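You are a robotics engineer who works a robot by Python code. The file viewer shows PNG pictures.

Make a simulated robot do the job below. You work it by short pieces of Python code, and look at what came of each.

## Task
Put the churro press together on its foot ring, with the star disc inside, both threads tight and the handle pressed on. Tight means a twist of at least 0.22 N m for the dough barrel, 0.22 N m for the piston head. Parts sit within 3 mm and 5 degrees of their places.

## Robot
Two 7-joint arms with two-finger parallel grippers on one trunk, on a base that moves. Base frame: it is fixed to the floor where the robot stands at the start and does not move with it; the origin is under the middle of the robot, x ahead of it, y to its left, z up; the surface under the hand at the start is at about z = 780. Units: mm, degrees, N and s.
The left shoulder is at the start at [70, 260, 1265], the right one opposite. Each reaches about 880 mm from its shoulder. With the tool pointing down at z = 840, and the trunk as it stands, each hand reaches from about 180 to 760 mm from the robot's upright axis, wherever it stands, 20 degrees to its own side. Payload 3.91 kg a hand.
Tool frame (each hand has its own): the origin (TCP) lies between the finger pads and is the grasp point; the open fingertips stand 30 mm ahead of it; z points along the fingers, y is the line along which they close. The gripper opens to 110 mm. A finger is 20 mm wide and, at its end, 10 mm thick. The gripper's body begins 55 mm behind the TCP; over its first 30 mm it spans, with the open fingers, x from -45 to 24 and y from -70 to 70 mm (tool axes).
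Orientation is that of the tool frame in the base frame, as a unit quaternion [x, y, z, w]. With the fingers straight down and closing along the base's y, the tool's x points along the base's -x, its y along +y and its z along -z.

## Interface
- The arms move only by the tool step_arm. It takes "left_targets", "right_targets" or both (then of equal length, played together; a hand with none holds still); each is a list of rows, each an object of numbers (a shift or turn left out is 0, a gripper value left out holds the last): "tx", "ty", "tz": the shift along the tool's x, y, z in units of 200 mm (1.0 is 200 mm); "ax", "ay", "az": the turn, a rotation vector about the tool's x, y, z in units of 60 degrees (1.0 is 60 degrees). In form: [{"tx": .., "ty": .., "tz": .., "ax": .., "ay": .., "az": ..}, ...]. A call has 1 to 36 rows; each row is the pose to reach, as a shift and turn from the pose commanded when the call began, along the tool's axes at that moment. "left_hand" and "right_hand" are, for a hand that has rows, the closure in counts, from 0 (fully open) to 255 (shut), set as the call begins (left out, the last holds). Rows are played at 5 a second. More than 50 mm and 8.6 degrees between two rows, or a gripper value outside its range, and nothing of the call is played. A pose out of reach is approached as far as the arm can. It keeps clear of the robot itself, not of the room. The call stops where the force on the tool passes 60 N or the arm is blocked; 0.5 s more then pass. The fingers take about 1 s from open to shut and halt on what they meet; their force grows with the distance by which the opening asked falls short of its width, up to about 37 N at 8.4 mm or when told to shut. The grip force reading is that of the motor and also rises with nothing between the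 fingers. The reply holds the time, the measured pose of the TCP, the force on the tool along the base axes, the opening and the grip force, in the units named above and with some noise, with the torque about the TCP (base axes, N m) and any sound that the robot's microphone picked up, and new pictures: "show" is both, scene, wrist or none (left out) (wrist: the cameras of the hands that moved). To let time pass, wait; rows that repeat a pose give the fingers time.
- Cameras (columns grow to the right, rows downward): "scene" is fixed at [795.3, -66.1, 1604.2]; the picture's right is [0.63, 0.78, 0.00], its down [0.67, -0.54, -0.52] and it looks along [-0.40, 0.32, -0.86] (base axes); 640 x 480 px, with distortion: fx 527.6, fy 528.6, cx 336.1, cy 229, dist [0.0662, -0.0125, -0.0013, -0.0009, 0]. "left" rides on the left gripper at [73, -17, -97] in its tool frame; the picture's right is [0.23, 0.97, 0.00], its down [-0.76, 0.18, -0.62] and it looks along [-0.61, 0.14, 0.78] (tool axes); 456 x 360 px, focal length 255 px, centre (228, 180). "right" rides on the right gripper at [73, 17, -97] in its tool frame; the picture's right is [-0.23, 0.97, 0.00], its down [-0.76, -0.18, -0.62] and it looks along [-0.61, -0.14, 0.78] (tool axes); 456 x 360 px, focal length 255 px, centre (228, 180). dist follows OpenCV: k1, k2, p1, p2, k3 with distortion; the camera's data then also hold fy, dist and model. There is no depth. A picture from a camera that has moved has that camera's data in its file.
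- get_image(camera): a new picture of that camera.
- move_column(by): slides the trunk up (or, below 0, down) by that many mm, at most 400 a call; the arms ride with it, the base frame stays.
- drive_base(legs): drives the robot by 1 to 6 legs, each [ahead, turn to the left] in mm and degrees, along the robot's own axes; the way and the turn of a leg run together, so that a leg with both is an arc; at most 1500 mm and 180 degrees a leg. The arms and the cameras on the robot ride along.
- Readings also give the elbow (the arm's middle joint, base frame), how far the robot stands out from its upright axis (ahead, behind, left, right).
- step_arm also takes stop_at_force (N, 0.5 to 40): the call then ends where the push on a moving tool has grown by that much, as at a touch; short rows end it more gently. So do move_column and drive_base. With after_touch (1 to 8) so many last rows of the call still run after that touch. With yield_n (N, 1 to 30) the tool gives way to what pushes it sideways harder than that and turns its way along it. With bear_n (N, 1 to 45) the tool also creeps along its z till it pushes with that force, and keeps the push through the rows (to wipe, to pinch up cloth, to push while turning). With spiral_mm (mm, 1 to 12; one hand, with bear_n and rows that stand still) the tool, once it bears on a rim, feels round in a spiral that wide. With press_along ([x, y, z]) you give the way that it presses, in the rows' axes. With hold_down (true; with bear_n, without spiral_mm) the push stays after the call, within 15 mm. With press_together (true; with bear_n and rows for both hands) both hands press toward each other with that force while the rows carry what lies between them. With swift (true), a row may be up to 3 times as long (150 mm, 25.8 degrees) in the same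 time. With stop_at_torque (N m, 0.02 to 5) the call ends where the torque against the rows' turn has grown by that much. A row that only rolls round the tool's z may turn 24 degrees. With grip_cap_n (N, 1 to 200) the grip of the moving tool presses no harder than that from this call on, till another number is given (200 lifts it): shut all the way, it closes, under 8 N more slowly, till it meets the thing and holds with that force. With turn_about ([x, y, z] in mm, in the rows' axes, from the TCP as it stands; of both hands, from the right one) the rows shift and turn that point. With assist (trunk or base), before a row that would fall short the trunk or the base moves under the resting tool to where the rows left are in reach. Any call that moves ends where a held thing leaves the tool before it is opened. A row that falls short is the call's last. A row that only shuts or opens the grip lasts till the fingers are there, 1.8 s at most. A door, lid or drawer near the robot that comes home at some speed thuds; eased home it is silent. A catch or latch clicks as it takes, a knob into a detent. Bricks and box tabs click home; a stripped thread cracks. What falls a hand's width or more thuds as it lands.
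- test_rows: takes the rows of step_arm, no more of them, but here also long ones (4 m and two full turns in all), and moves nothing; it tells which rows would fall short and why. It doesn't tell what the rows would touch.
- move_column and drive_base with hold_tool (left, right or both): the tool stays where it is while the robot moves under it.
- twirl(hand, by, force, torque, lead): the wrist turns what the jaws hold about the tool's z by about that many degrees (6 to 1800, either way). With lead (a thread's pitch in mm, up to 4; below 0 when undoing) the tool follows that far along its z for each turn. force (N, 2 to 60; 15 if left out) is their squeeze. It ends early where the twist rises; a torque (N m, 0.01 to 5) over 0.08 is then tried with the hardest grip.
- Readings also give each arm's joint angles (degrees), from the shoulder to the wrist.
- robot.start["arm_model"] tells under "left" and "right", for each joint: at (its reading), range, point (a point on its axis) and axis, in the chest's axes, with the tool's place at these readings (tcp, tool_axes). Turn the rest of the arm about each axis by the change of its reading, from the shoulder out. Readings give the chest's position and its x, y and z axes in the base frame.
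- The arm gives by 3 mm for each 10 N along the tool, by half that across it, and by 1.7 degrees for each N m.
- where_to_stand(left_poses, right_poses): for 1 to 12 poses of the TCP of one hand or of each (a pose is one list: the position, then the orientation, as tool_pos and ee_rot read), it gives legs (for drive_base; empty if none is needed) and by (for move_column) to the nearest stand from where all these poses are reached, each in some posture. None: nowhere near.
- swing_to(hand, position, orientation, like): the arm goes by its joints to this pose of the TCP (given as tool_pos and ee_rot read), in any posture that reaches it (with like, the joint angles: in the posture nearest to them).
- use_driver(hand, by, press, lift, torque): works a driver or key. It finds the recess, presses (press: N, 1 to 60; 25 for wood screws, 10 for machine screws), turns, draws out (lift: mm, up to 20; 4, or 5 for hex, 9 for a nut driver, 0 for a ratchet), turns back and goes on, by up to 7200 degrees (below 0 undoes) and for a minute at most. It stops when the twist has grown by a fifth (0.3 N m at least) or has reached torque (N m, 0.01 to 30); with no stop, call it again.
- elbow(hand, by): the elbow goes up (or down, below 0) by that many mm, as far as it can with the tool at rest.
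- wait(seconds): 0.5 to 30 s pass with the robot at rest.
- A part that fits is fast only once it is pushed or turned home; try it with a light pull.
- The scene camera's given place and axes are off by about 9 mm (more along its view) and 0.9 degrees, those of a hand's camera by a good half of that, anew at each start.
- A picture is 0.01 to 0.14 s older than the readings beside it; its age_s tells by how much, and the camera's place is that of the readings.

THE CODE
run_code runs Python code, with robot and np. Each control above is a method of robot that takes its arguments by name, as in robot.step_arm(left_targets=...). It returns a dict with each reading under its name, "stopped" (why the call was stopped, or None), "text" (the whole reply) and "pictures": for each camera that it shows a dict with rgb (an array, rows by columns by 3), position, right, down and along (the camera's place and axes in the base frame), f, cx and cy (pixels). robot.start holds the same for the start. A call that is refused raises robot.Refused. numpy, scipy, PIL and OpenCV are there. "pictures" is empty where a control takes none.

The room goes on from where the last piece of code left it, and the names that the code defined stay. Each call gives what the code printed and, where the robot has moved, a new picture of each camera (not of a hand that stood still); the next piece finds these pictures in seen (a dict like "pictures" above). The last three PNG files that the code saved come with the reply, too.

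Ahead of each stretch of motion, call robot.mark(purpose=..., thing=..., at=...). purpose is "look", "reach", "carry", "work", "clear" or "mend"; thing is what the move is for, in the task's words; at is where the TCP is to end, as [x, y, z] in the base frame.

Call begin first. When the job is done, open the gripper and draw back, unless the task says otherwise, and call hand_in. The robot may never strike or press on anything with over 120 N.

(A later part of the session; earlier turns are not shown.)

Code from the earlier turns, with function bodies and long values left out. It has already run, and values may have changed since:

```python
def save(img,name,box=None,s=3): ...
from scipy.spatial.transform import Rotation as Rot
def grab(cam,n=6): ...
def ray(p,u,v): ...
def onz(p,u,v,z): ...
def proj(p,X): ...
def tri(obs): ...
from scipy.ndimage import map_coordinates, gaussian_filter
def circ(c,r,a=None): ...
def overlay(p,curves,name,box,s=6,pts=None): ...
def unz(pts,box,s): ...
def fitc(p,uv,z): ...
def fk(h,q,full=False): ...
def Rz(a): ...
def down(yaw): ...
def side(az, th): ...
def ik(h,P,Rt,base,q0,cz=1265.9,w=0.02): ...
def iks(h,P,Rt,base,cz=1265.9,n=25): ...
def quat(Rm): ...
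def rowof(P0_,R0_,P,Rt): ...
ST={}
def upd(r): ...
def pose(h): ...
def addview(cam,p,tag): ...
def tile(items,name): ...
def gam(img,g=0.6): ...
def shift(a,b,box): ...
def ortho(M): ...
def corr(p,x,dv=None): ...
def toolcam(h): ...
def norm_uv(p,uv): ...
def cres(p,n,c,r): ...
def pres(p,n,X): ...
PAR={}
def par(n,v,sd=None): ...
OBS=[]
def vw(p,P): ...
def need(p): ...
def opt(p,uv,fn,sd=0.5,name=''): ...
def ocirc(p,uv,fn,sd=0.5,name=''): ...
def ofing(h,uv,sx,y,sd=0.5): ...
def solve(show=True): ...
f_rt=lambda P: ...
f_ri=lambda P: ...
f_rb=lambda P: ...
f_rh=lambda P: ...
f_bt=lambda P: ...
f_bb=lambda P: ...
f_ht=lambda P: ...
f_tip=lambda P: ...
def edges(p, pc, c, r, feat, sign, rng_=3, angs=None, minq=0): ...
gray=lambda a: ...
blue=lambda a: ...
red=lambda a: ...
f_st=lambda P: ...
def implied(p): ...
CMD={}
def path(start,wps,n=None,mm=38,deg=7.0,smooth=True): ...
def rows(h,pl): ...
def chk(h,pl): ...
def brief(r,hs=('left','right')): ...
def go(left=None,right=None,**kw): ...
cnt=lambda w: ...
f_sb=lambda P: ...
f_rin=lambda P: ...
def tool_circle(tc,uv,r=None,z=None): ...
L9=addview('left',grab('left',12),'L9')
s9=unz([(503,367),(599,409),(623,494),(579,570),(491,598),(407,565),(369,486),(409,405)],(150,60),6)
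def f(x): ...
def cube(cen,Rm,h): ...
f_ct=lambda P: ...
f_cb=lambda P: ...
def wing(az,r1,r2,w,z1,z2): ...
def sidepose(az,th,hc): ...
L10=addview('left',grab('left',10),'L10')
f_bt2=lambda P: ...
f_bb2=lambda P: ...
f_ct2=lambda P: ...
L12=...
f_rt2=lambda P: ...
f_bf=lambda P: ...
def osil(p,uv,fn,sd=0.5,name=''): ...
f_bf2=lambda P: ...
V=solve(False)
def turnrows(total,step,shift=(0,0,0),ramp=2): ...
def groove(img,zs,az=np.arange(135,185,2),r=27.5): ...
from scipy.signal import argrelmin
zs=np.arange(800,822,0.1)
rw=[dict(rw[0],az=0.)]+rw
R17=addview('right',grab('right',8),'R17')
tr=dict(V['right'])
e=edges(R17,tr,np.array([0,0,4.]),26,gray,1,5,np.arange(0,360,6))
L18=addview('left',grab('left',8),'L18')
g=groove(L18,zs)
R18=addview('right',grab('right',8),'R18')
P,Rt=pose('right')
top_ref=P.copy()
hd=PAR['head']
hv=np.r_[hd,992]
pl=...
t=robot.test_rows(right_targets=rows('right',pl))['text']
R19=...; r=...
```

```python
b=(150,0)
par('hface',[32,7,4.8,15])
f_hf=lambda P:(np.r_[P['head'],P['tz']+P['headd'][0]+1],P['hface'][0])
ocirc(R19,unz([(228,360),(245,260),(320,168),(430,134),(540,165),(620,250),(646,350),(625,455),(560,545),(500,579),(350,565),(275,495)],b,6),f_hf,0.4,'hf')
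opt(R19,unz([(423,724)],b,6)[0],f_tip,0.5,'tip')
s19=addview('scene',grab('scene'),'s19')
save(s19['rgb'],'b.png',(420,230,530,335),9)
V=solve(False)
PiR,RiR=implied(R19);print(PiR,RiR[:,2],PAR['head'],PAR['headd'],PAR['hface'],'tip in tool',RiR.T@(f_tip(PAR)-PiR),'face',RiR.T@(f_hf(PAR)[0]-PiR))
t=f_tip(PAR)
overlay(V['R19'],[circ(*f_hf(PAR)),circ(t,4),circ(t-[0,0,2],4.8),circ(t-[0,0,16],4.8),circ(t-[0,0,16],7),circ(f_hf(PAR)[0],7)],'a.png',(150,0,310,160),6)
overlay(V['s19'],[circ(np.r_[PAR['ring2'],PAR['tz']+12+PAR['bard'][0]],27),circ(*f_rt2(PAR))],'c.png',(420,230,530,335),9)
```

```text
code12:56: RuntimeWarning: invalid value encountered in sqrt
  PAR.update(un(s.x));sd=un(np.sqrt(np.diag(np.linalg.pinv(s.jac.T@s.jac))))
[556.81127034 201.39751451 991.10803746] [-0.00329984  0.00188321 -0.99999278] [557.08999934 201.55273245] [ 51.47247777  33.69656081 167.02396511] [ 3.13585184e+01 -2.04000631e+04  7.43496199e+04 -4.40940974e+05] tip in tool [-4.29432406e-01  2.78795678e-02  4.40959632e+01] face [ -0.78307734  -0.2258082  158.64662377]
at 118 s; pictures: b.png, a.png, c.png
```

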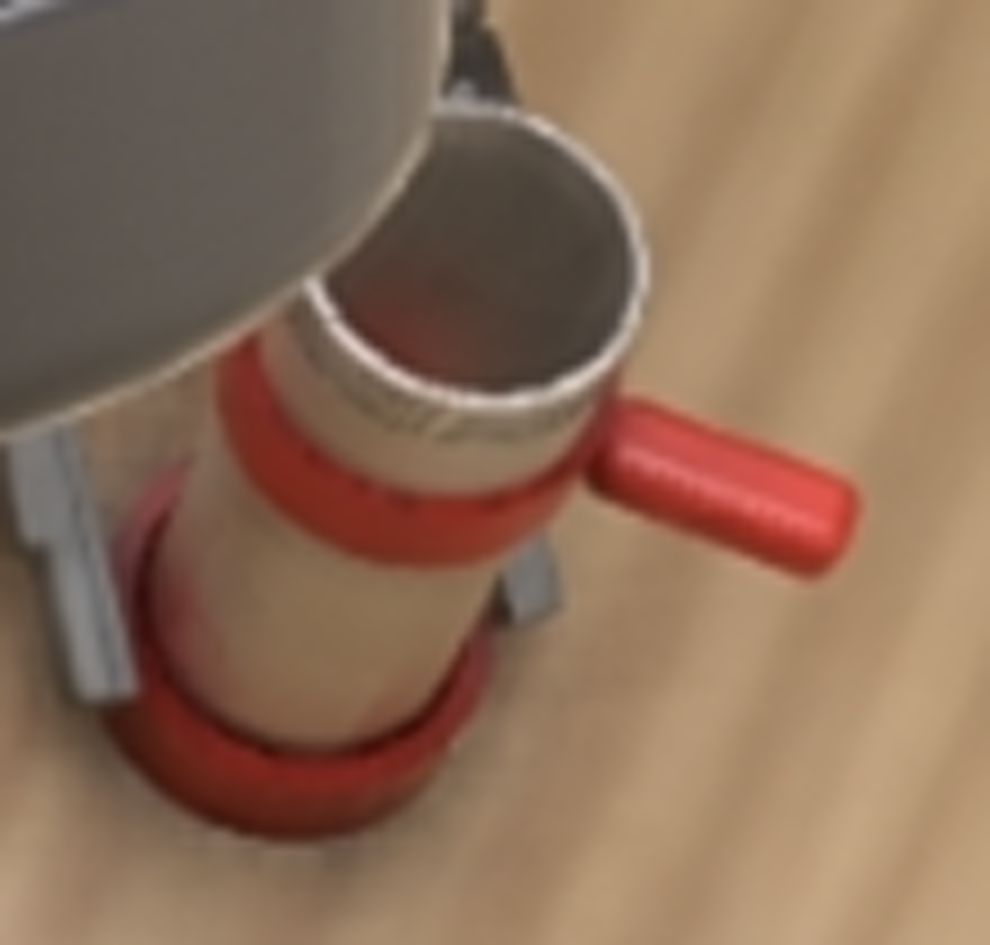

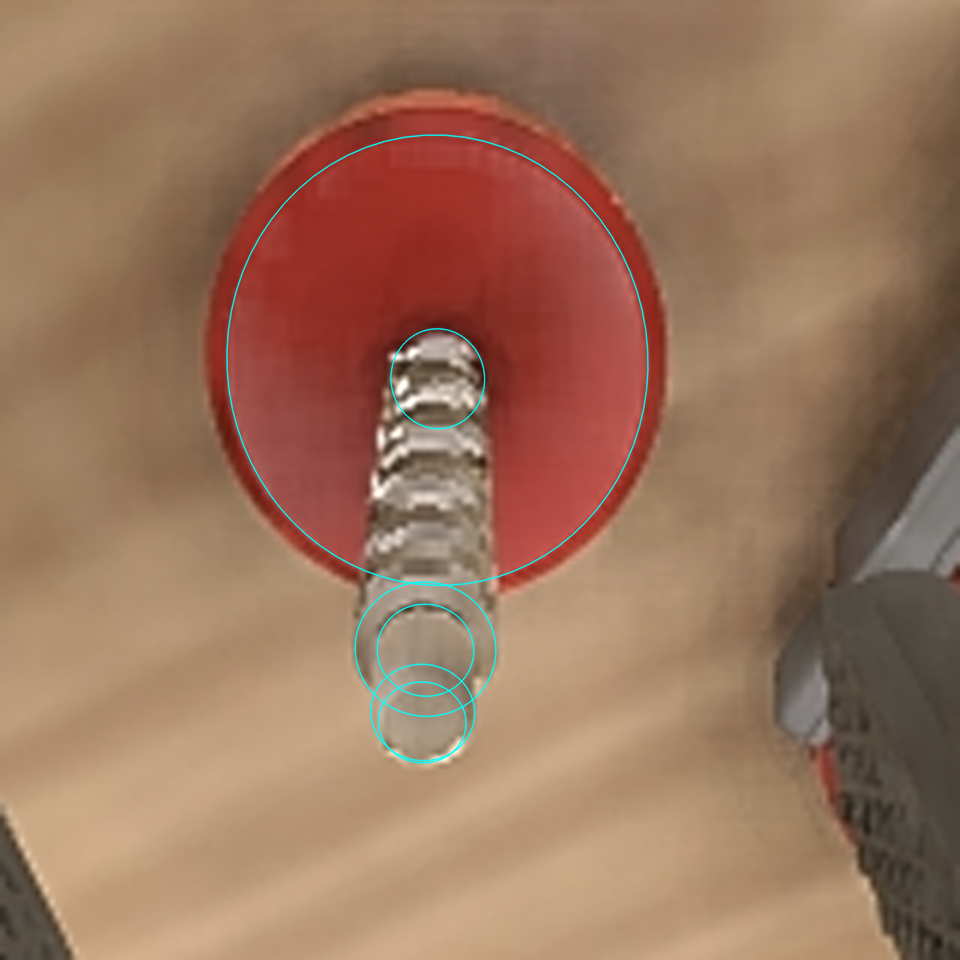

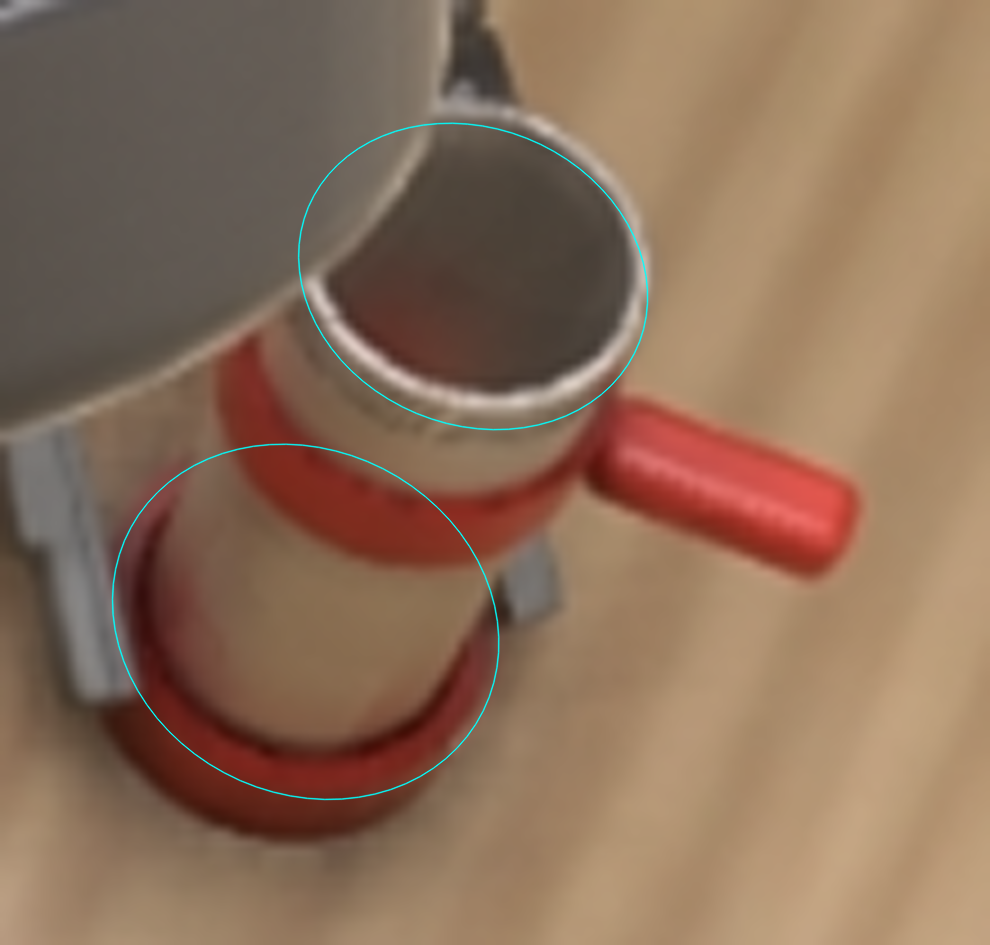

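```python
PAR['hface']=PAR['hface'][:1].copy()
CMD['right']=(PiR,down(186))
g=np.r_[PAR['head'],f_tip(PAR)[2]-44]
robot.mark(purpose='reach',thing='piston head',at=g.round(1).tolist())
r=go(right=path(CMD['right'],[(g,down(186))],n=7),right_hand=cnt(30))
R20=addview('right',grab('right',8),'R20')
save(R20['rgb'],'a.png',(130,20,330,250),4)
save(R18['rgb'],'b.png',(130,0,330,220),4)
```

```text
stopped: None t 119.3
right pos [556.3 202.  903.3] yaw -174.2 z [-0.004 -0.    -1.   ] F [-0.4, -1.0, 0.2] None T [0.01, -0.03, 0.03] w 30.5 0.0 q [100.9, -3.7, -128.4, 111.4, -49.5, -2.8, -137.5]
>> ["right joints allow a turn about the tool's z of: [310.0, -40.0]"]
at 119 s; pictures: scene, right, a.png, b.png
```

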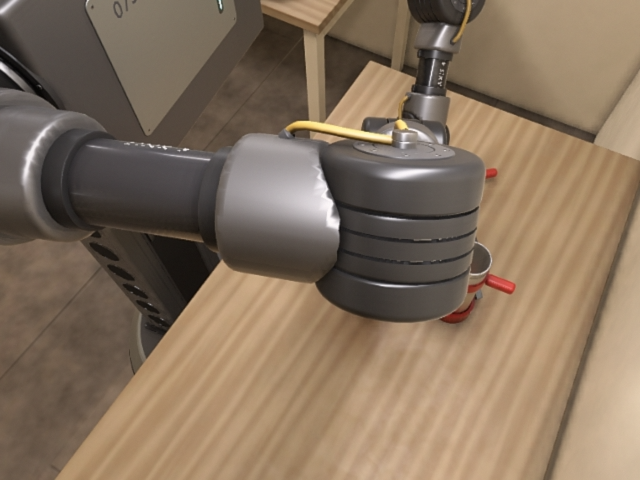

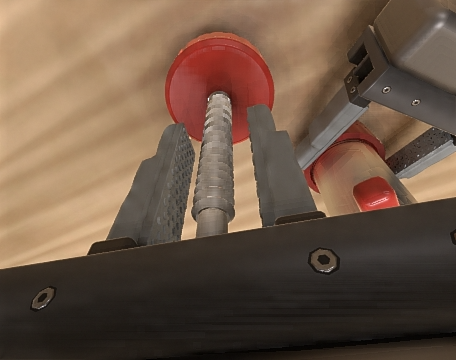

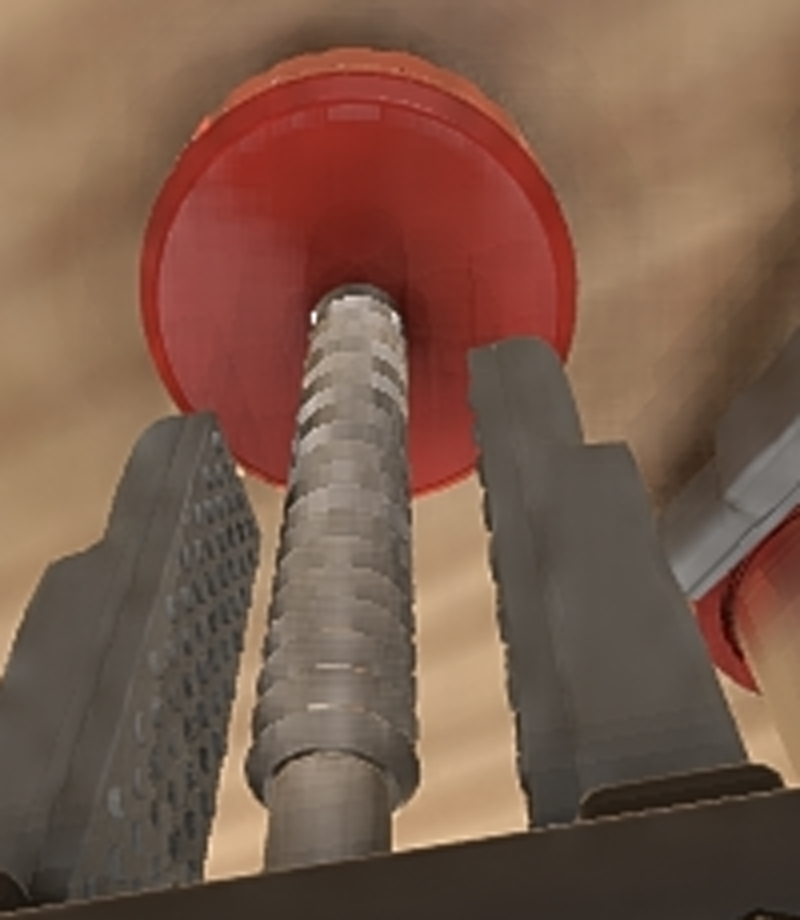

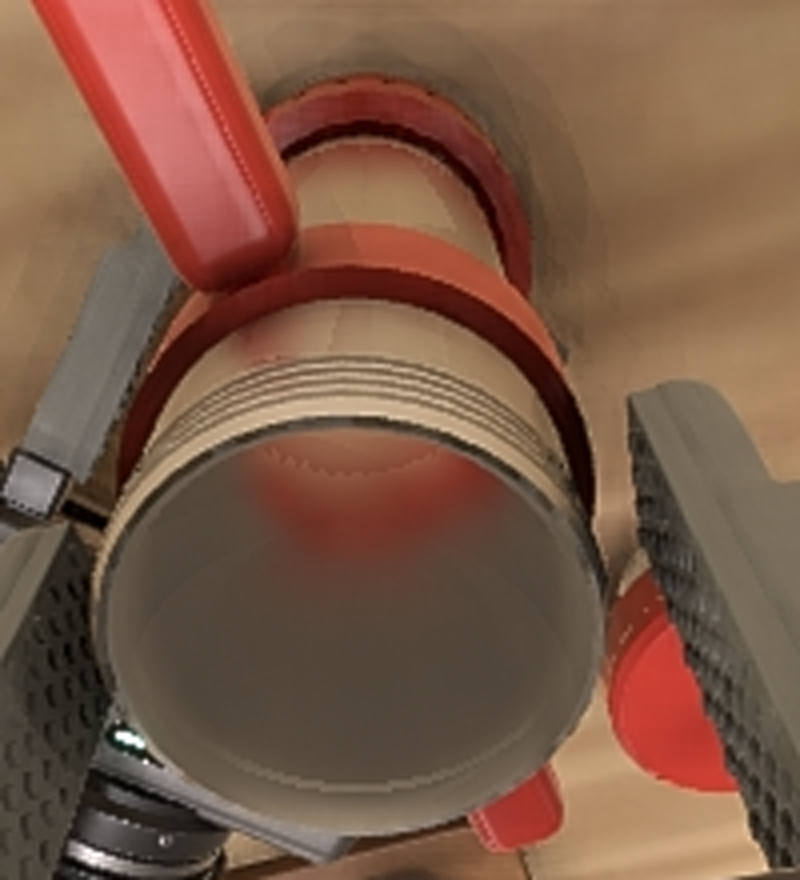

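```python
b=(130,20)
hf20=unz([(157,290),(180,205),(250,130),(350,100),(450,123),(525,190),(557,280),(550,335),(185,385),(240,455),(440,470)],b,4)[:9]
ocirc(R20,hf20,f_hf,0.4,'hf')
par('rodr',7.0,0.3)
osil(R20,unz([(302,385),(283,520),(262,670),(407,370),(412,520),(416,680)],b,4),lambda P:(P['head'],P['rodr'][0]),0.6,'sil')
par('btop',np.r_[PAR['ring2'],941.]);par('ring3',PAR['ring2'].copy())
f_b3=lambda P:(P['btop'],P['bard'][1]);f_rt3=lambda P:(np.r_[P['ring3'],P['tz']+P['ringd'][0]],P['ringd'][1])
b=(130,0)
ocirc(R18,unz([(98,625),(110,555),(165,478),(255,428),(345,414),(445,432),(535,487),(590,560),(604,635),(582,712),(525,780),(445,823),(355,837),(255,818),(165,768),(112,698)],b,4),f_b3,0.4,'b3')
ocirc(R18,unz([(270,118),(315,90),(365,82),(420,92),(475,128),(515,185),(533,260)],b,4),f_rt3,0.6,'rt3')
b=(420,230)
ocirc(s19,unz([(440,100),(500,102),(580,145),(635,210),(653,275),(630,350),(570,400),(495,414),(410,395),(340,345),(303,285)],b,9),f_b3,0.4,'b3')
ocirc(s19,unz([(105,725),(150,785),(225,828),(300,841),(375,822),(430,780)],b,9),lambda P:(np.r_[P['ring3'],P['tz']],P['ringd'][1]),0.5,'rb3')
V=solve(False)
print([(n,round(float(np.sqrt(np.mean(o(PAR,V)**2))),1)) for n,o in OBS if any(k in n for k in('18','19','20'))])
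print('btop',PAR['btop'],'ring3',PAR['ring3'],'ring2',PAR['ring2'],PAR['rodr'],PAR['tz'])
PiR,RiR=implied(R20);print(PiR,RiR[:,2],'tip in tool',RiR.T@(f_tip(PAR)-PiR),'face',RiR.T@(f_hf(PAR)[0]-PiR))
P18,R18_=implied(R18);print(P18,top_ref,R18_.T@(PAR['btop']-P18))
```

```text
[('R19:hf', 0.7), ('R19:tip', 0.3), ('R20:hf', 0.9), ('R20:sil', 0.3), ('R18:b3', 0.6), ('R18:rt3', 0.5), ('s19:b3', 1.2), ('s19:rb3', 0.6)]
btop [642.50279871 300.2980084  943.909681  ] ring3 [643.5883581  300.12758392] ring2 [644.79166903 299.5119341 ] [7.17149836] [780.02315797]
[557.42714523 202.38421958 904.73880927] [-0.00447562  0.00203861 -0.99998791] tip in tool [  0.66390943  -0.51614807 -41.98911614] face [ 0.17796941 -0.7997623  72.41489983]
[643.66106179 300.25419604 947.81127102] [642.2 300.1 946.6] [-1.12723507 -0.3861986   3.89179769]
at 119 s; pictures: none, as the robot has not moved
```

```python
par('star2',[643,300,793])
def isect(q):
    A=[];bb_=[]
    for i in range(4):
        d=q[i+4]-q[i];n=np.array([-d[1],d[0]]);n/=np.linalg.norm(n);A.append(n);bb_.append(n@q[i])
    return np.linalg.lstsq(np.array(A),np.array(bb_),rcond=None)[0]
s10=unz([(453,372),(513,397),(541,447),(526,498),(467,520),(399,492),(368,438),(395,388)],(110,60),4)
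opt(L9,isect(s9),'star2',0.3);opt(L10,isect(s10),'star2',0.3)
V=solve(False)
print(PAR['star2'],f_rt(PAR)[0],PAR['ringd'],PAR['bard'],PAR['btop'])
for nm,q in(('L9',s9),('L10',s10)):
    for z in(790,792,794,796):
        X=np.array([onz(V[nm],u,v,z) for u,v in q]);print(nm,z,X.mean(0).round(1),np.linalg.norm(X-X.mean(0),axis=1).mean().round(2))
X=np.array([onz(V['L4'],u,v,PAR['star'][2]) for u,v in unz([(522,348),(610,385),(630,458),(587,522),(507,547),(431,518),(396,447),(434,376)],(130,70),5)]);print(np.linalg.norm(X-X.mean(0),axis=1).mean())
# grooves' height above the barrel's foot, from the hover picture
v=V['L12'];F=gray(L12['rgb'].astype(float));z_=np.arange(820,850,.1)
g=np.array([map_coordinates(F,proj(v,circ(np.r_[PAR['bfoot'][:2],z],27.6,np.radians(np.arange(135,185,2))))[:,::-1].T,order=3).mean() for z in z_])
print(z_[argrelmin(g,order=5)[0]].round(1),PAR['bfoot'])
```

```text
[643.48498865 300.36530611 794.14575743] [643.14500501 299.71876604 804.92531958] [24.9005316  34.70272627 28.55733155 19.73499298  9.41144516] [148.59795126  26.94206276] [642.50419052 300.29715651 943.90928426]
L9 790 [641.6 299.2 790. ] 13.34
L9 792 [642.5 299.8 792. ] 13.15
L9 794 [643.5 300.3 794. ] 12.96
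L9 796 [644.5 300.9 796. ] 12.76
L10 790 [646.  298.5 790. ] 13.54
L10 792 [644.8 299.5 792. ] 13.31
L10 794 [643.6 300.5 794. ] 13.09
L10 796 [642.4 301.5 796. ] 12.87
13.313267515722423
[825.2 828.8 831.7 834.6 837.5 843.4] [643.7953687  298.08957755 826.83603679]
at 119 s; pictures: none, as the robot has not moved
```

```python
PiR,RiR=implied(R20)
tl=Rot.from_rotvec([0.001,0.004,0]).as_matrix();print((tl@down(186))[:,2])
CMD['right']=(PiR,tl@down(186));Rr=down(186)
g=np.r_[PAR['head'],PiR[2]-1]
robot.mark(purpose='reach',thing='piston head',at=g.round(1).tolist())
r=go(right=[(g,Rr)]*3,right_hand=255)
R21=addview('right',grab('right',6),'R21')
HP=g[2]-PAR['tz'][0]
if 9<r['right_grip_width']<16:
    bt3=PAR['btop'].copy();hov=bt3+[0,0,HP+12]
    u=np.r_[bt3[:2]-g[:2],0]
    pl=path(CMD['right'],[(g+[0,0,70],Rr),(g+0.04*u+[0,0,140],Rr),(g+0.3*u+[0,0,181],Rr),(g+0.75*u+[0,0,187],Rr),(hov,Rr)],n=16)
    t=robot.test_rows(right_targets=rows('right',pl))['text'];print(t,chk('right',pl),hov)
    if 'short' not in t:
        robot.mark(purpose='carry',thing='piston head',at=hov.round(1).tolist())
        r=go(right=pl)
        R22=addview('right',grab('right',8),'R22');s22=addview('scene',grab('scene'),'s22')
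        save(R22['rgb'],'a.png',(130,0,330,230),4);save(s22['rgb'],'b.png',(420,190,540,335),7)
```

```text
[-0.00399999  0.001      -0.9999915 ]
stopped: None t 120.0
right pos [555.6 201.8 902.8] yaw -174.2 z [ 0.01   0.003 -1.   ] F [-0.4, 1.2, 1.2] [-0.21, 0.41, 2.15] T [0.01, -0.06, 0.01] w 13.2 36.9 q [100.9, -4.1, -128.5, 111.9, -49.8, -3.7, -136.7]
>> ["right joints allow a turn about the tool's z of: [310.0, -40.0]"]
every row is in reach (np.float64(22.1), np.float64(0.0)) [ 642.50419052  300.29715651 1079.62331012]
stopped: None t 123.5
right pos [ 640.6  300.8 1079.8] yaw -174.2 z [ 0.008  0.002 -1.   ] F [-0.4, -0.5, -1.7] None T [-0.02, 0.01, 0.01] w 13.1 36.7 q [119.2, -6.2, -122.5, 88.3, -55.0, 29.6, -152.2]
>> ["right joints allow a turn about the tool's z of: [330.0, -30.0]"]
at 124 s; pictures: scene, right, a.png, b.png
```

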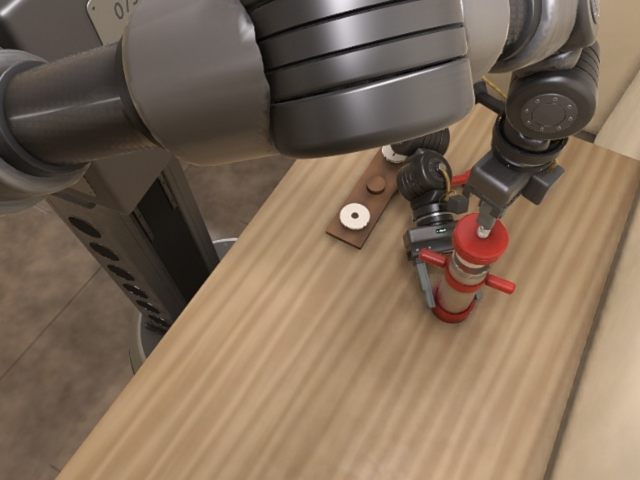

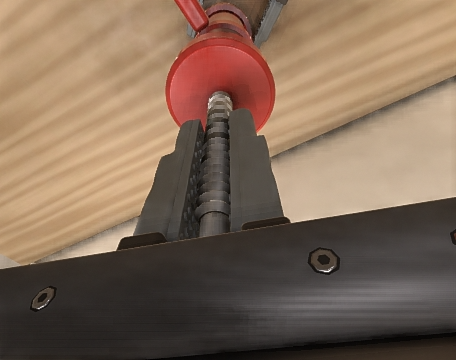

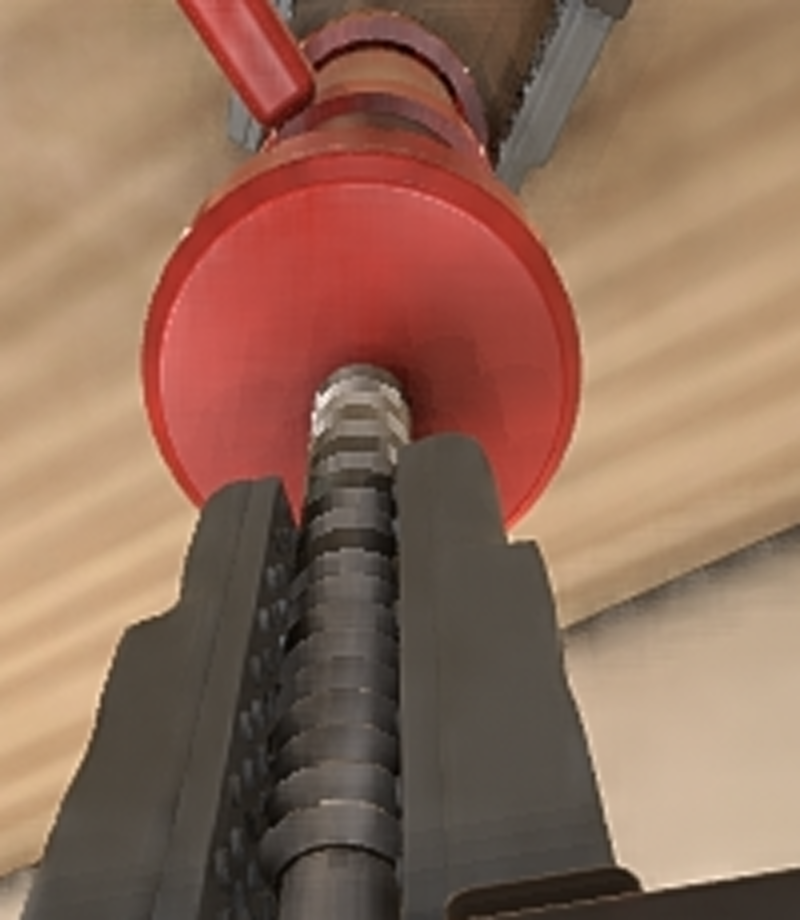

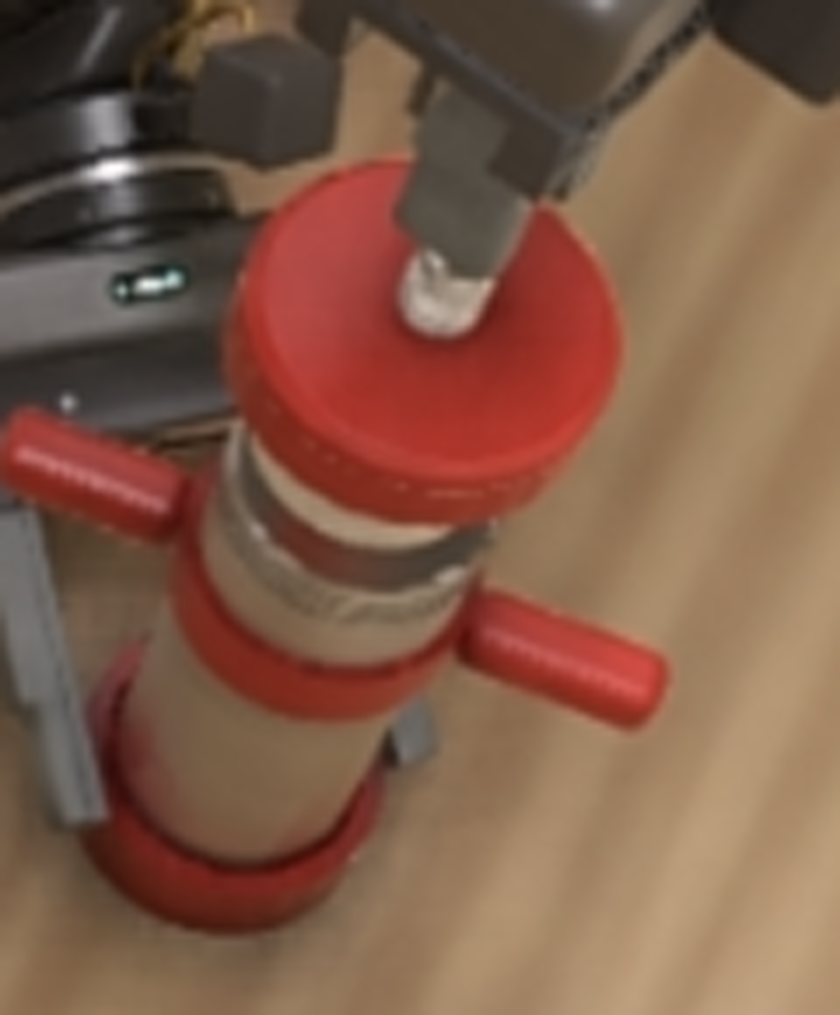

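```python
save(R22['rgb'],'a.png',(175,0,275,70),10)
save(s22['rgb'],'b.png',(440,205,520,300),11)
```

```text
at 124 s; pictures: a.png, b.png
```

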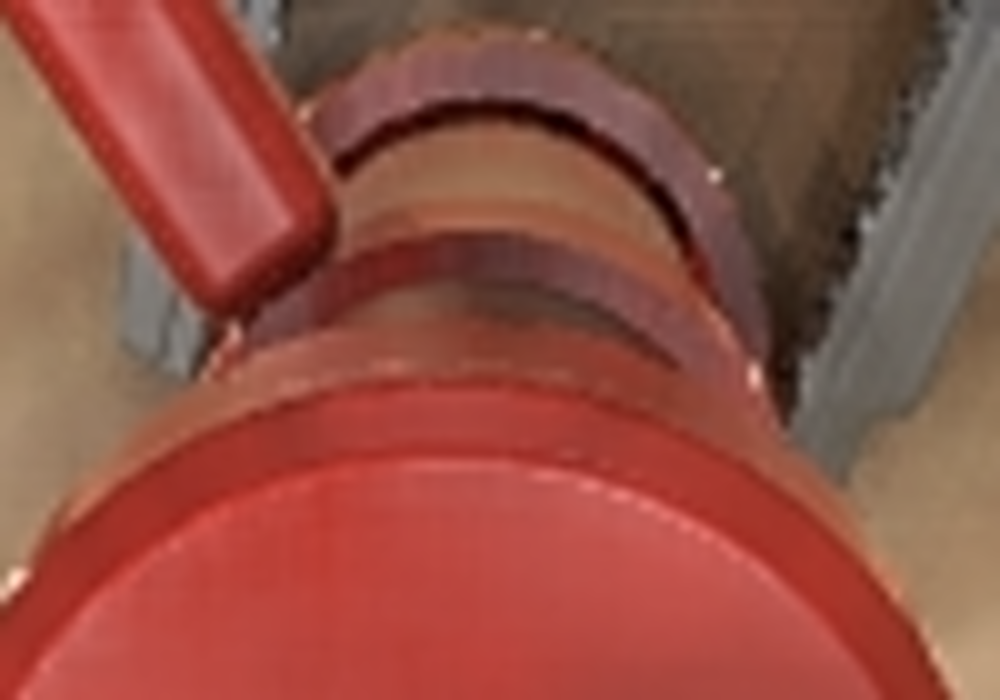

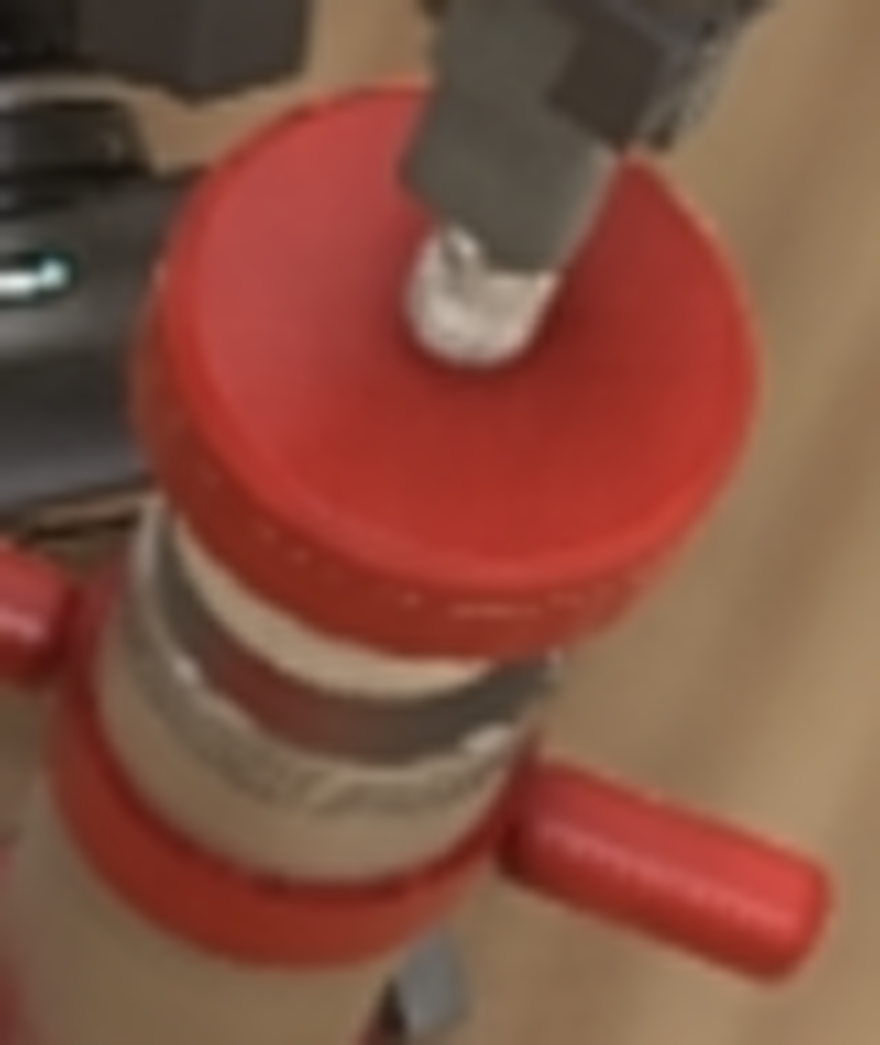

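```python
par('hc',np.r_[PAR['btop'][:2],1008.]);par('pb',np.r_[PAR['btop'][:2],956.]);par('pr',24.5,0.7)
f_hc=lambda P:(P['hc'],P['hface'][0]);f_pb=lambda P:(P['pb'],P['pr'][0])
f_c3=lambda P:(P['btop']-np.r_[0,0,P['bard'][0]-P['col'][0]],P['col'][2])
f_c3i=lambda P:(P['btop']-np.r_[0,0,P['bard'][0]-P['col'][0]],P['bard'][1]+0.3)
ocirc(R22,unz([(160,370),(183,285),(255,210),(355,182),(455,205),(530,272),(562,365),(555,440),(535,490),(185,470)],(130,0),4),f_hc,0.4,'hc')
b=(175,0)
ocirc(R22,unz([(245,335),(320,272),(400,238),(480,229),(570,245),(650,288),(715,350)],b,10),f_c3,0.4,'c3')
ocirc(R22,unz([(340,318),(405,286),(480,277),(560,292),(630,330),(675,365)],b,10),f_c3i,0.5,'c3i')
ocirc(R22,unz([(312,125),(385,65),(470,45),(560,55),(650,105),(725,195),(768,310)],b,10),f_rt3,0.5,'rt3')
ocirc(R18,unz([(119,470),(150,375),(215,305),(290,271),(360,265),(450,285),(530,345),(580,425),(596,500)],(130,0),4),f_c3,0.5,'c3')
b=(440,205)
ocirc(s22,unz([(178,540),(215,605),(280,662),(350,692),(410,695),(470,678)],b,11),f_pb,0.4,'pb')
ocirc(s22,unz([(198,290),(225,395),(310,490),(420,548),(530,560),(640,520),(715,440),(738,350),(705,245),(225,190),(300,122),(380,98)],b,11),f_hc,0.7,'hc')
OBS.append(('headaxis',lambda P,V:np.r_[(P['hc'][:2]-P['pb'][:2])/0.4,(P['hc'][2]-P['pb'][2]-P['headd'][0]-1)/0.7]))
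V=solve(False)
print([(n,round(float(np.sqrt(np.mean(o(PAR,V)**2))),1)) for n,o in OBS if any(k in n for k in('18','22','headaxis'))])
print('btop',PAR['btop'],'ring3',PAR['ring3'],'hc',PAR['hc'],'pb',PAR['pb'],PAR['pr'])
PiR,RiR=implied(R22);print(PiR,RiR[:,2],'face in tool',RiR.T@(PAR['hc']-PiR),'btop in tool',RiR.T@(PAR['btop']-PiR))
overlay(V['s22'],[circ(*f(PAR)) for f in(f_hc,f_pb,f_b3,f_c3)],'b.png',(440,205,520,300),9)
overlay(V['R22'],[circ(*f(PAR)) for f in(f_hc,f_c3,f_c3i,f_rt3)],'a.png',(175,0,275,70),9)
```

```text
[('R18:b3', 0.7), ('R18:rt3', 0.5), ('R22:hc', 0.7), ('R22:c3', 0.8), ('R22:c3i', 0.5), ('R22:rt3', 0.5), ('R18:c3', 1.2), ('s22:pb', 0.5), ('s22:hc', 0.3), ('headaxis', 0.2)]
btop [643.1398207  299.69762295 944.64269927] ring3 [643.79037118 299.79987164] hc [ 640.66116997  299.79685158 1009.21985547] pb [640.6393757  299.88307016 957.9533818 ] [24.14958238]
[ 640.13276885  299.83053028 1079.5565195 ] [ 0.00704395  0.00149771 -0.99997407] face in tool [-1.83475744e-02 -1.41691261e-01  7.03385118e+01] btop in tool [ -2.01083253  -0.54642866 134.93130431]
at 124 s; pictures: b.png, a.png
```

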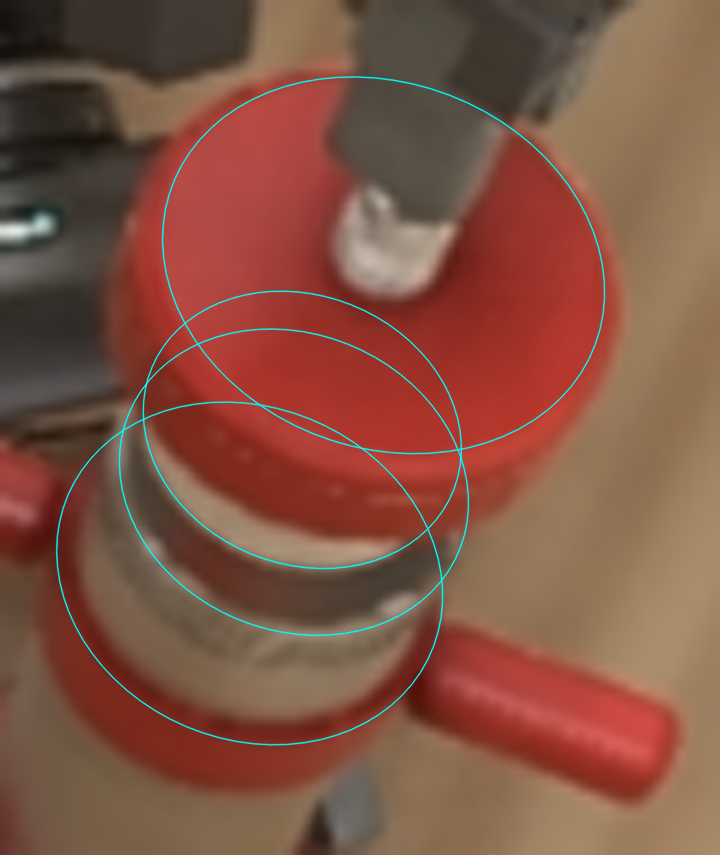

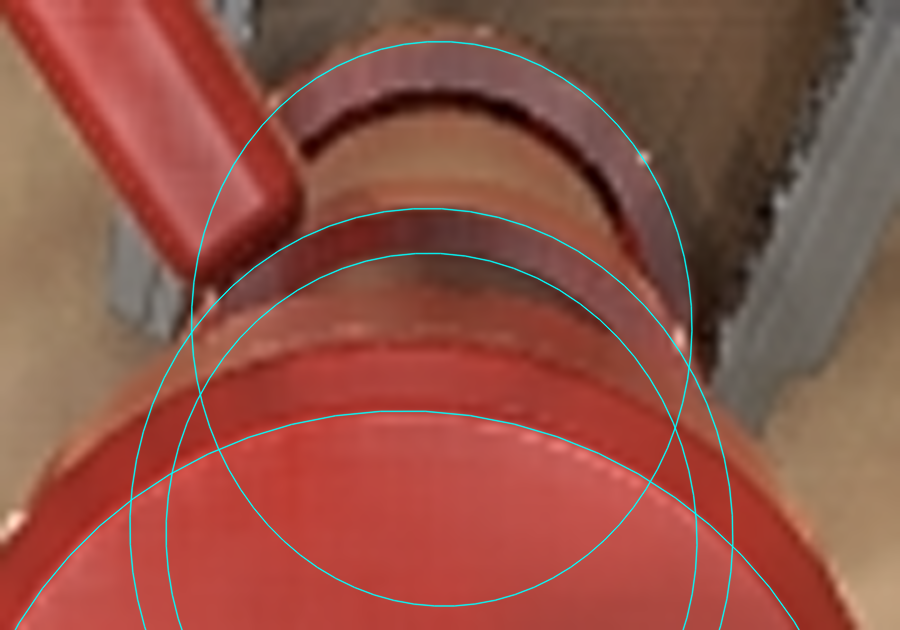

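```python
CMD['right']=(PiR,Rr);z0=ST['right_tool_pos'][2]
d=np.array([2.2,-0.2,0])
pl=[(PiR+d*min(1,k/6)-[0,0,k],Rr) for k in (3,7,10,12.5,15,18,22,27,32,36,39,41.5,44,46.5,49,51.5)]
robot.mark(purpose='carry',thing='piston head',at=(PiR+d-[0,0,42]).round(1).tolist())
r=go(right=pl,stop_at_force=4)
print('went down',z0-r['right_tool_pos'][2],'left F',r['left_ft_force'],r['left_wrist_torque'])
R23=addview('right',grab('right',8),'R23');s23=addview('scene',grab('scene'),'s23')
save(R23['rgb'],'a.png',(155,0,295,130),6);save(s23['rgb'],'b.png',(430,205,530,335),7)
```

```text
stopped: stopped in row 16 (right hand): the force on the tool changed by as much as was asked; the commanded pose now lies on the row's line, as far along as the tool got t 127.3
right pos [ 643.9  299.9 1031.1] yaw -174.2 z [ 0.006 -0.002 -1.   ] F [-0.2, 0.4, -2.2] None T [-0.01, 0.11, 0.0] w 13.1 37.2 q [114.0, -7.1, -124.8, 87.3, -53.1, 25.2, -152.3]
>> ["right joints allow a turn about the tool's z of: [330.0, -30.0]", "stopped in row 16 (right hand): the force on the tool changed by as much as was asked; the commanded pose now lies on the row's line, as far along as the tool got"]
went down 48.700000000000045 left F [0.3, -0.8, 0.6] [-0.03, -0.01, 0.02]
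at 127 s; pictures: scene, right, a.png, b.png
```

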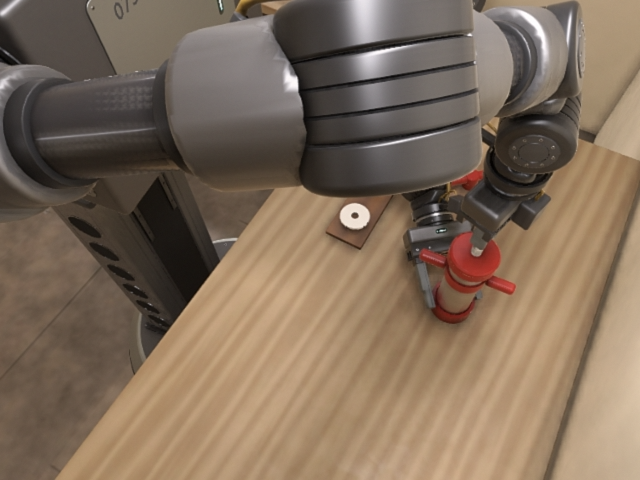

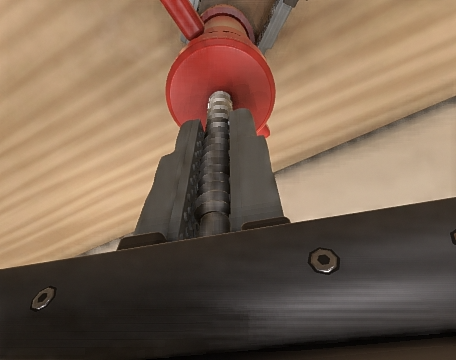

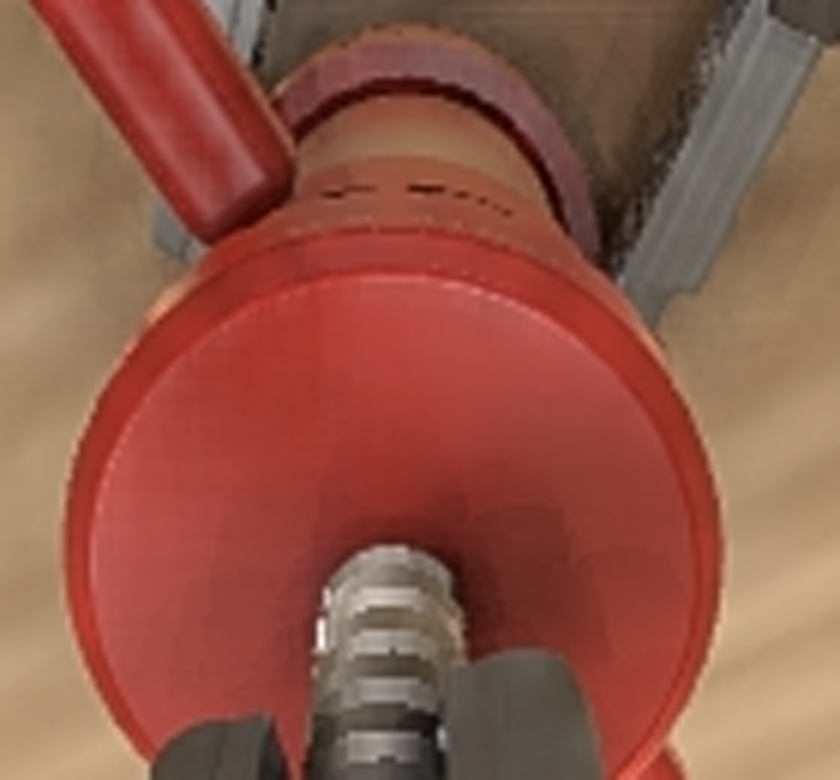

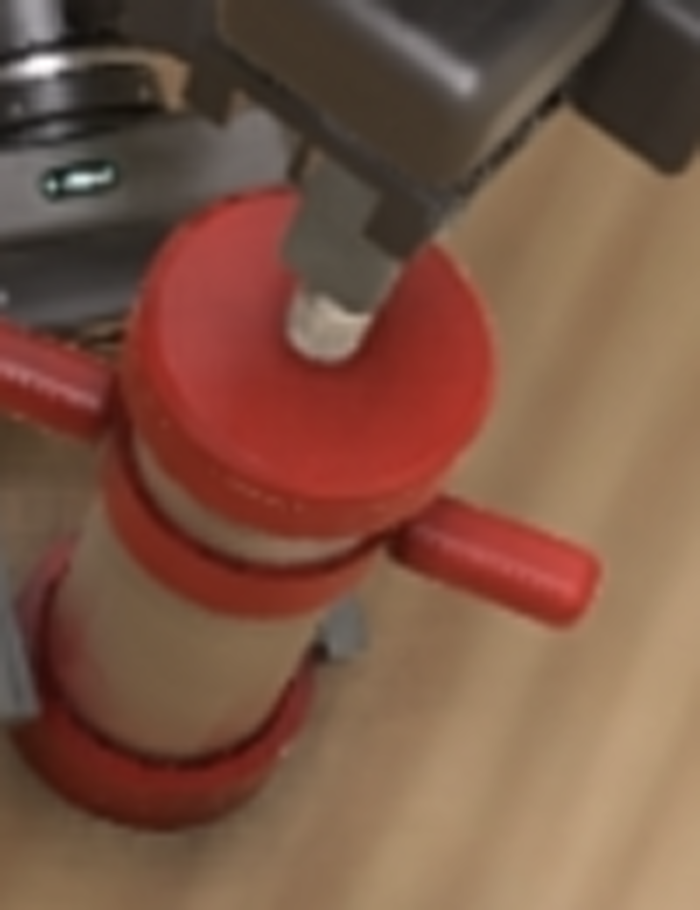

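```python
z1=ST['right_tool_pos'][2]
rw=turnrows(310,16);rw=[dict(rw[0],az=0.)]+rw
robot.mark(purpose='work',thing='piston head',at=[644,300,1028])
r=upd(robot.step_arm(right_targets=rw,bear_n=6,stop_at_torque=0.15))
brief(r);print('sank',z1-r['right_tool_pos'][2])
R24=addview('right',grab('right',8),'R24');s24=addview('scene',grab('scene'),'s24')
save(R24['rgb'],'a.png',(155,0,295,130),6);save(s24['rgb'],'b.png',(430,205,530,335),7)
```

```text
stopped: None t 132.3
left pos [626.  309.9 811.6] yaw -27.7 z [ 0.844 -0.448 -0.294] F [1.8, -0.1, 0.3] None T [0.01, 0.03, -0.02] w 68.0 35.5 q [54.4, 26.1, -121.0, 87.9, 35.0, -9.3, -118.6]
right pos [ 644.2  300.4 1029.3] yaw -124.1 z [ 0.002  0.005 -1.   ] F [-1.4, 1.0, 3.2] None T [0.13, 0.2, -0.01] w 13.1 36.8 q [97.0, -1.9, -96.1, 80.2, -84.6, 7.7, 144.4]
>> ["right joints allow a turn about the tool's z of: [20.0, -340.0]"]
sank 1.7999999999999545
at 132 s; pictures: scene, right, a.png, b.png
```

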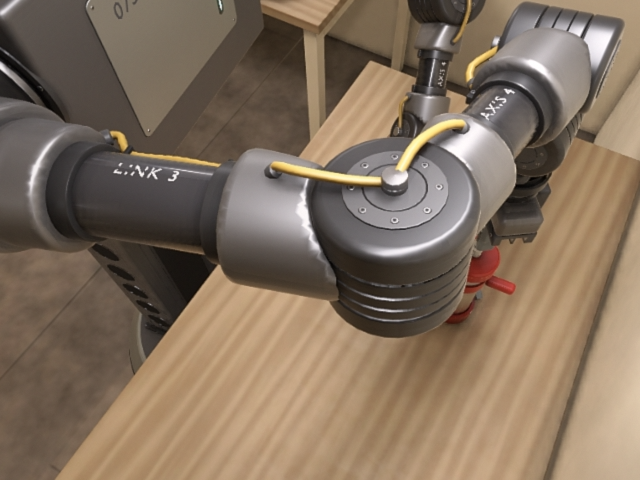

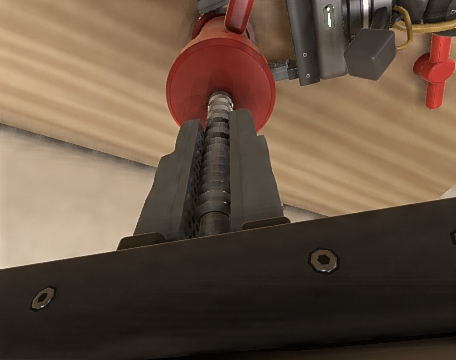

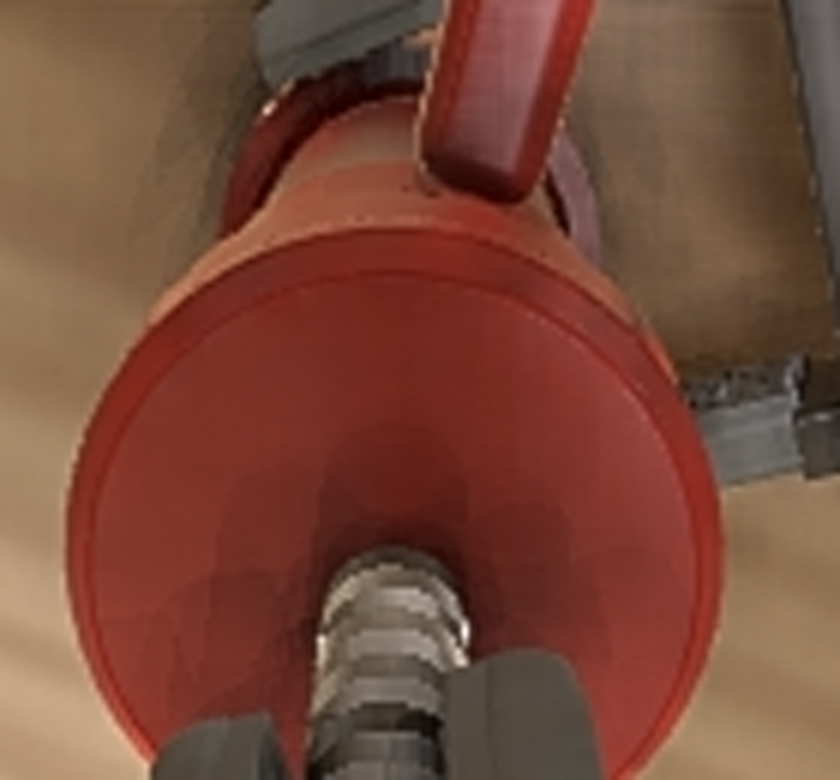

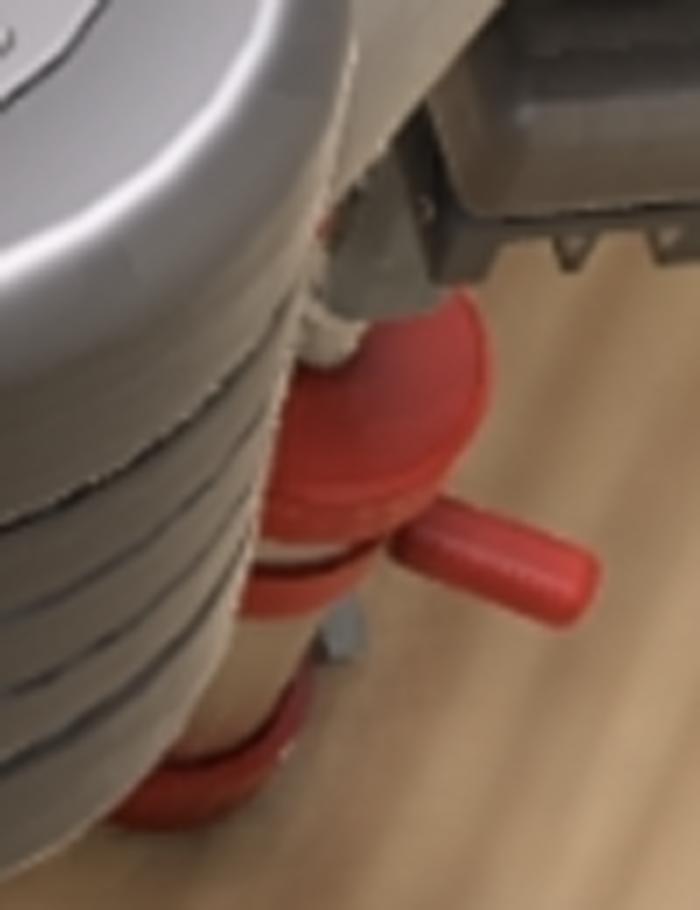

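```python
def back(a,w,up=1.6):
    rw=turnrows(-a,22,(0,0,-up));rw=[dict(rw[0],az=0.)]+rw
    return upd(robot.step_arm(right_targets=rw,right_hand=cnt(w)))
def fwd(a,tq):
    rw=turnrows(a,16);rw=[dict(az=0.)]+rw
    return upd(robot.step_arm(right_targets=rw,right_hand=255,bear_n=5,stop_at_torque=tq))
robot.mark(purpose='work',thing='piston head',at=[644,300,1023])
for i in range(2):
    r=back(310,23);brief(r,['right'])
    if r['stopped']: break
    r=fwd(310,0.16);brief(r,['right'])
    if r['stopped'] or abs(r['right_wrist_torque'][2])>0.1: break
print(r['left_ft_force'],r['left_wrist_torque'])
s25=addview('scene',grab('scene'),'s25');save(s25['rgb'],'b.png',(430,205,530,335),7)
```

```text
stopped: None t 136.3
right pos [ 646.1  298.7 1028.2] yaw -173.9 z [ 0.006  0.004 -1.   ] F [0.4, -0.3, 0.7] None T [0.01, 0.05, 0.01] w 23.4 0.1 q [116.3, -8.5, -129.7, 88.5, -46.8, 26.6, -149.6]
>> ["right joints allow a turn about the tool's z of: [330.0, -30.0]"]
stopped: None t 142.1
right pos [ 644.   300.3 1026.6] yaw -123.8 z [ 0.004  0.009 -1.   ] F [0.1, 2.2, 4.9] None T [0.31, 0.02, 0.03] w 13.3 37.0 q [96.7, -1.9, -96.1, 80.0, -84.5, 7.3, 144.0]
>> ["right joints allow a turn about the tool's z of: [20.0, -340.0]"]
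stopped: None t 146.0
right pos [ 643.9  297.7 1026.4] yaw -173.8 z [ 0.008  0.004 -1.   ] F [0.4, 0.0, 0.8] None T [-0.02, -0.02, 0.06] w 23.4 0.1 q [116.0, -8.5, -129.6, 88.6, -46.7, 26.1, -149.7]
>> ["right joints allow a turn about the tool's z of: [330.0, -30.0]"]
stopped: None t 151.7
right pos [ 643.6  299.3 1023.5] yaw -123.7 z [ 0.001  0.012 -1.   ] F [-0.5, 0.6, 4.7] None T [0.08, 0.08, 0.06] w 13.3 36.7 q [96.0, -1.6, -95.6, 80.2, -84.8, 6.6, 143.8]
>> ["right joints allow a turn about the tool's z of: [20.0, -340.0]"]
[2.6, -0.2, 0.2] [0.17, -0.06, 0.01]
at 152 s; pictures: scene, right, b.png
```

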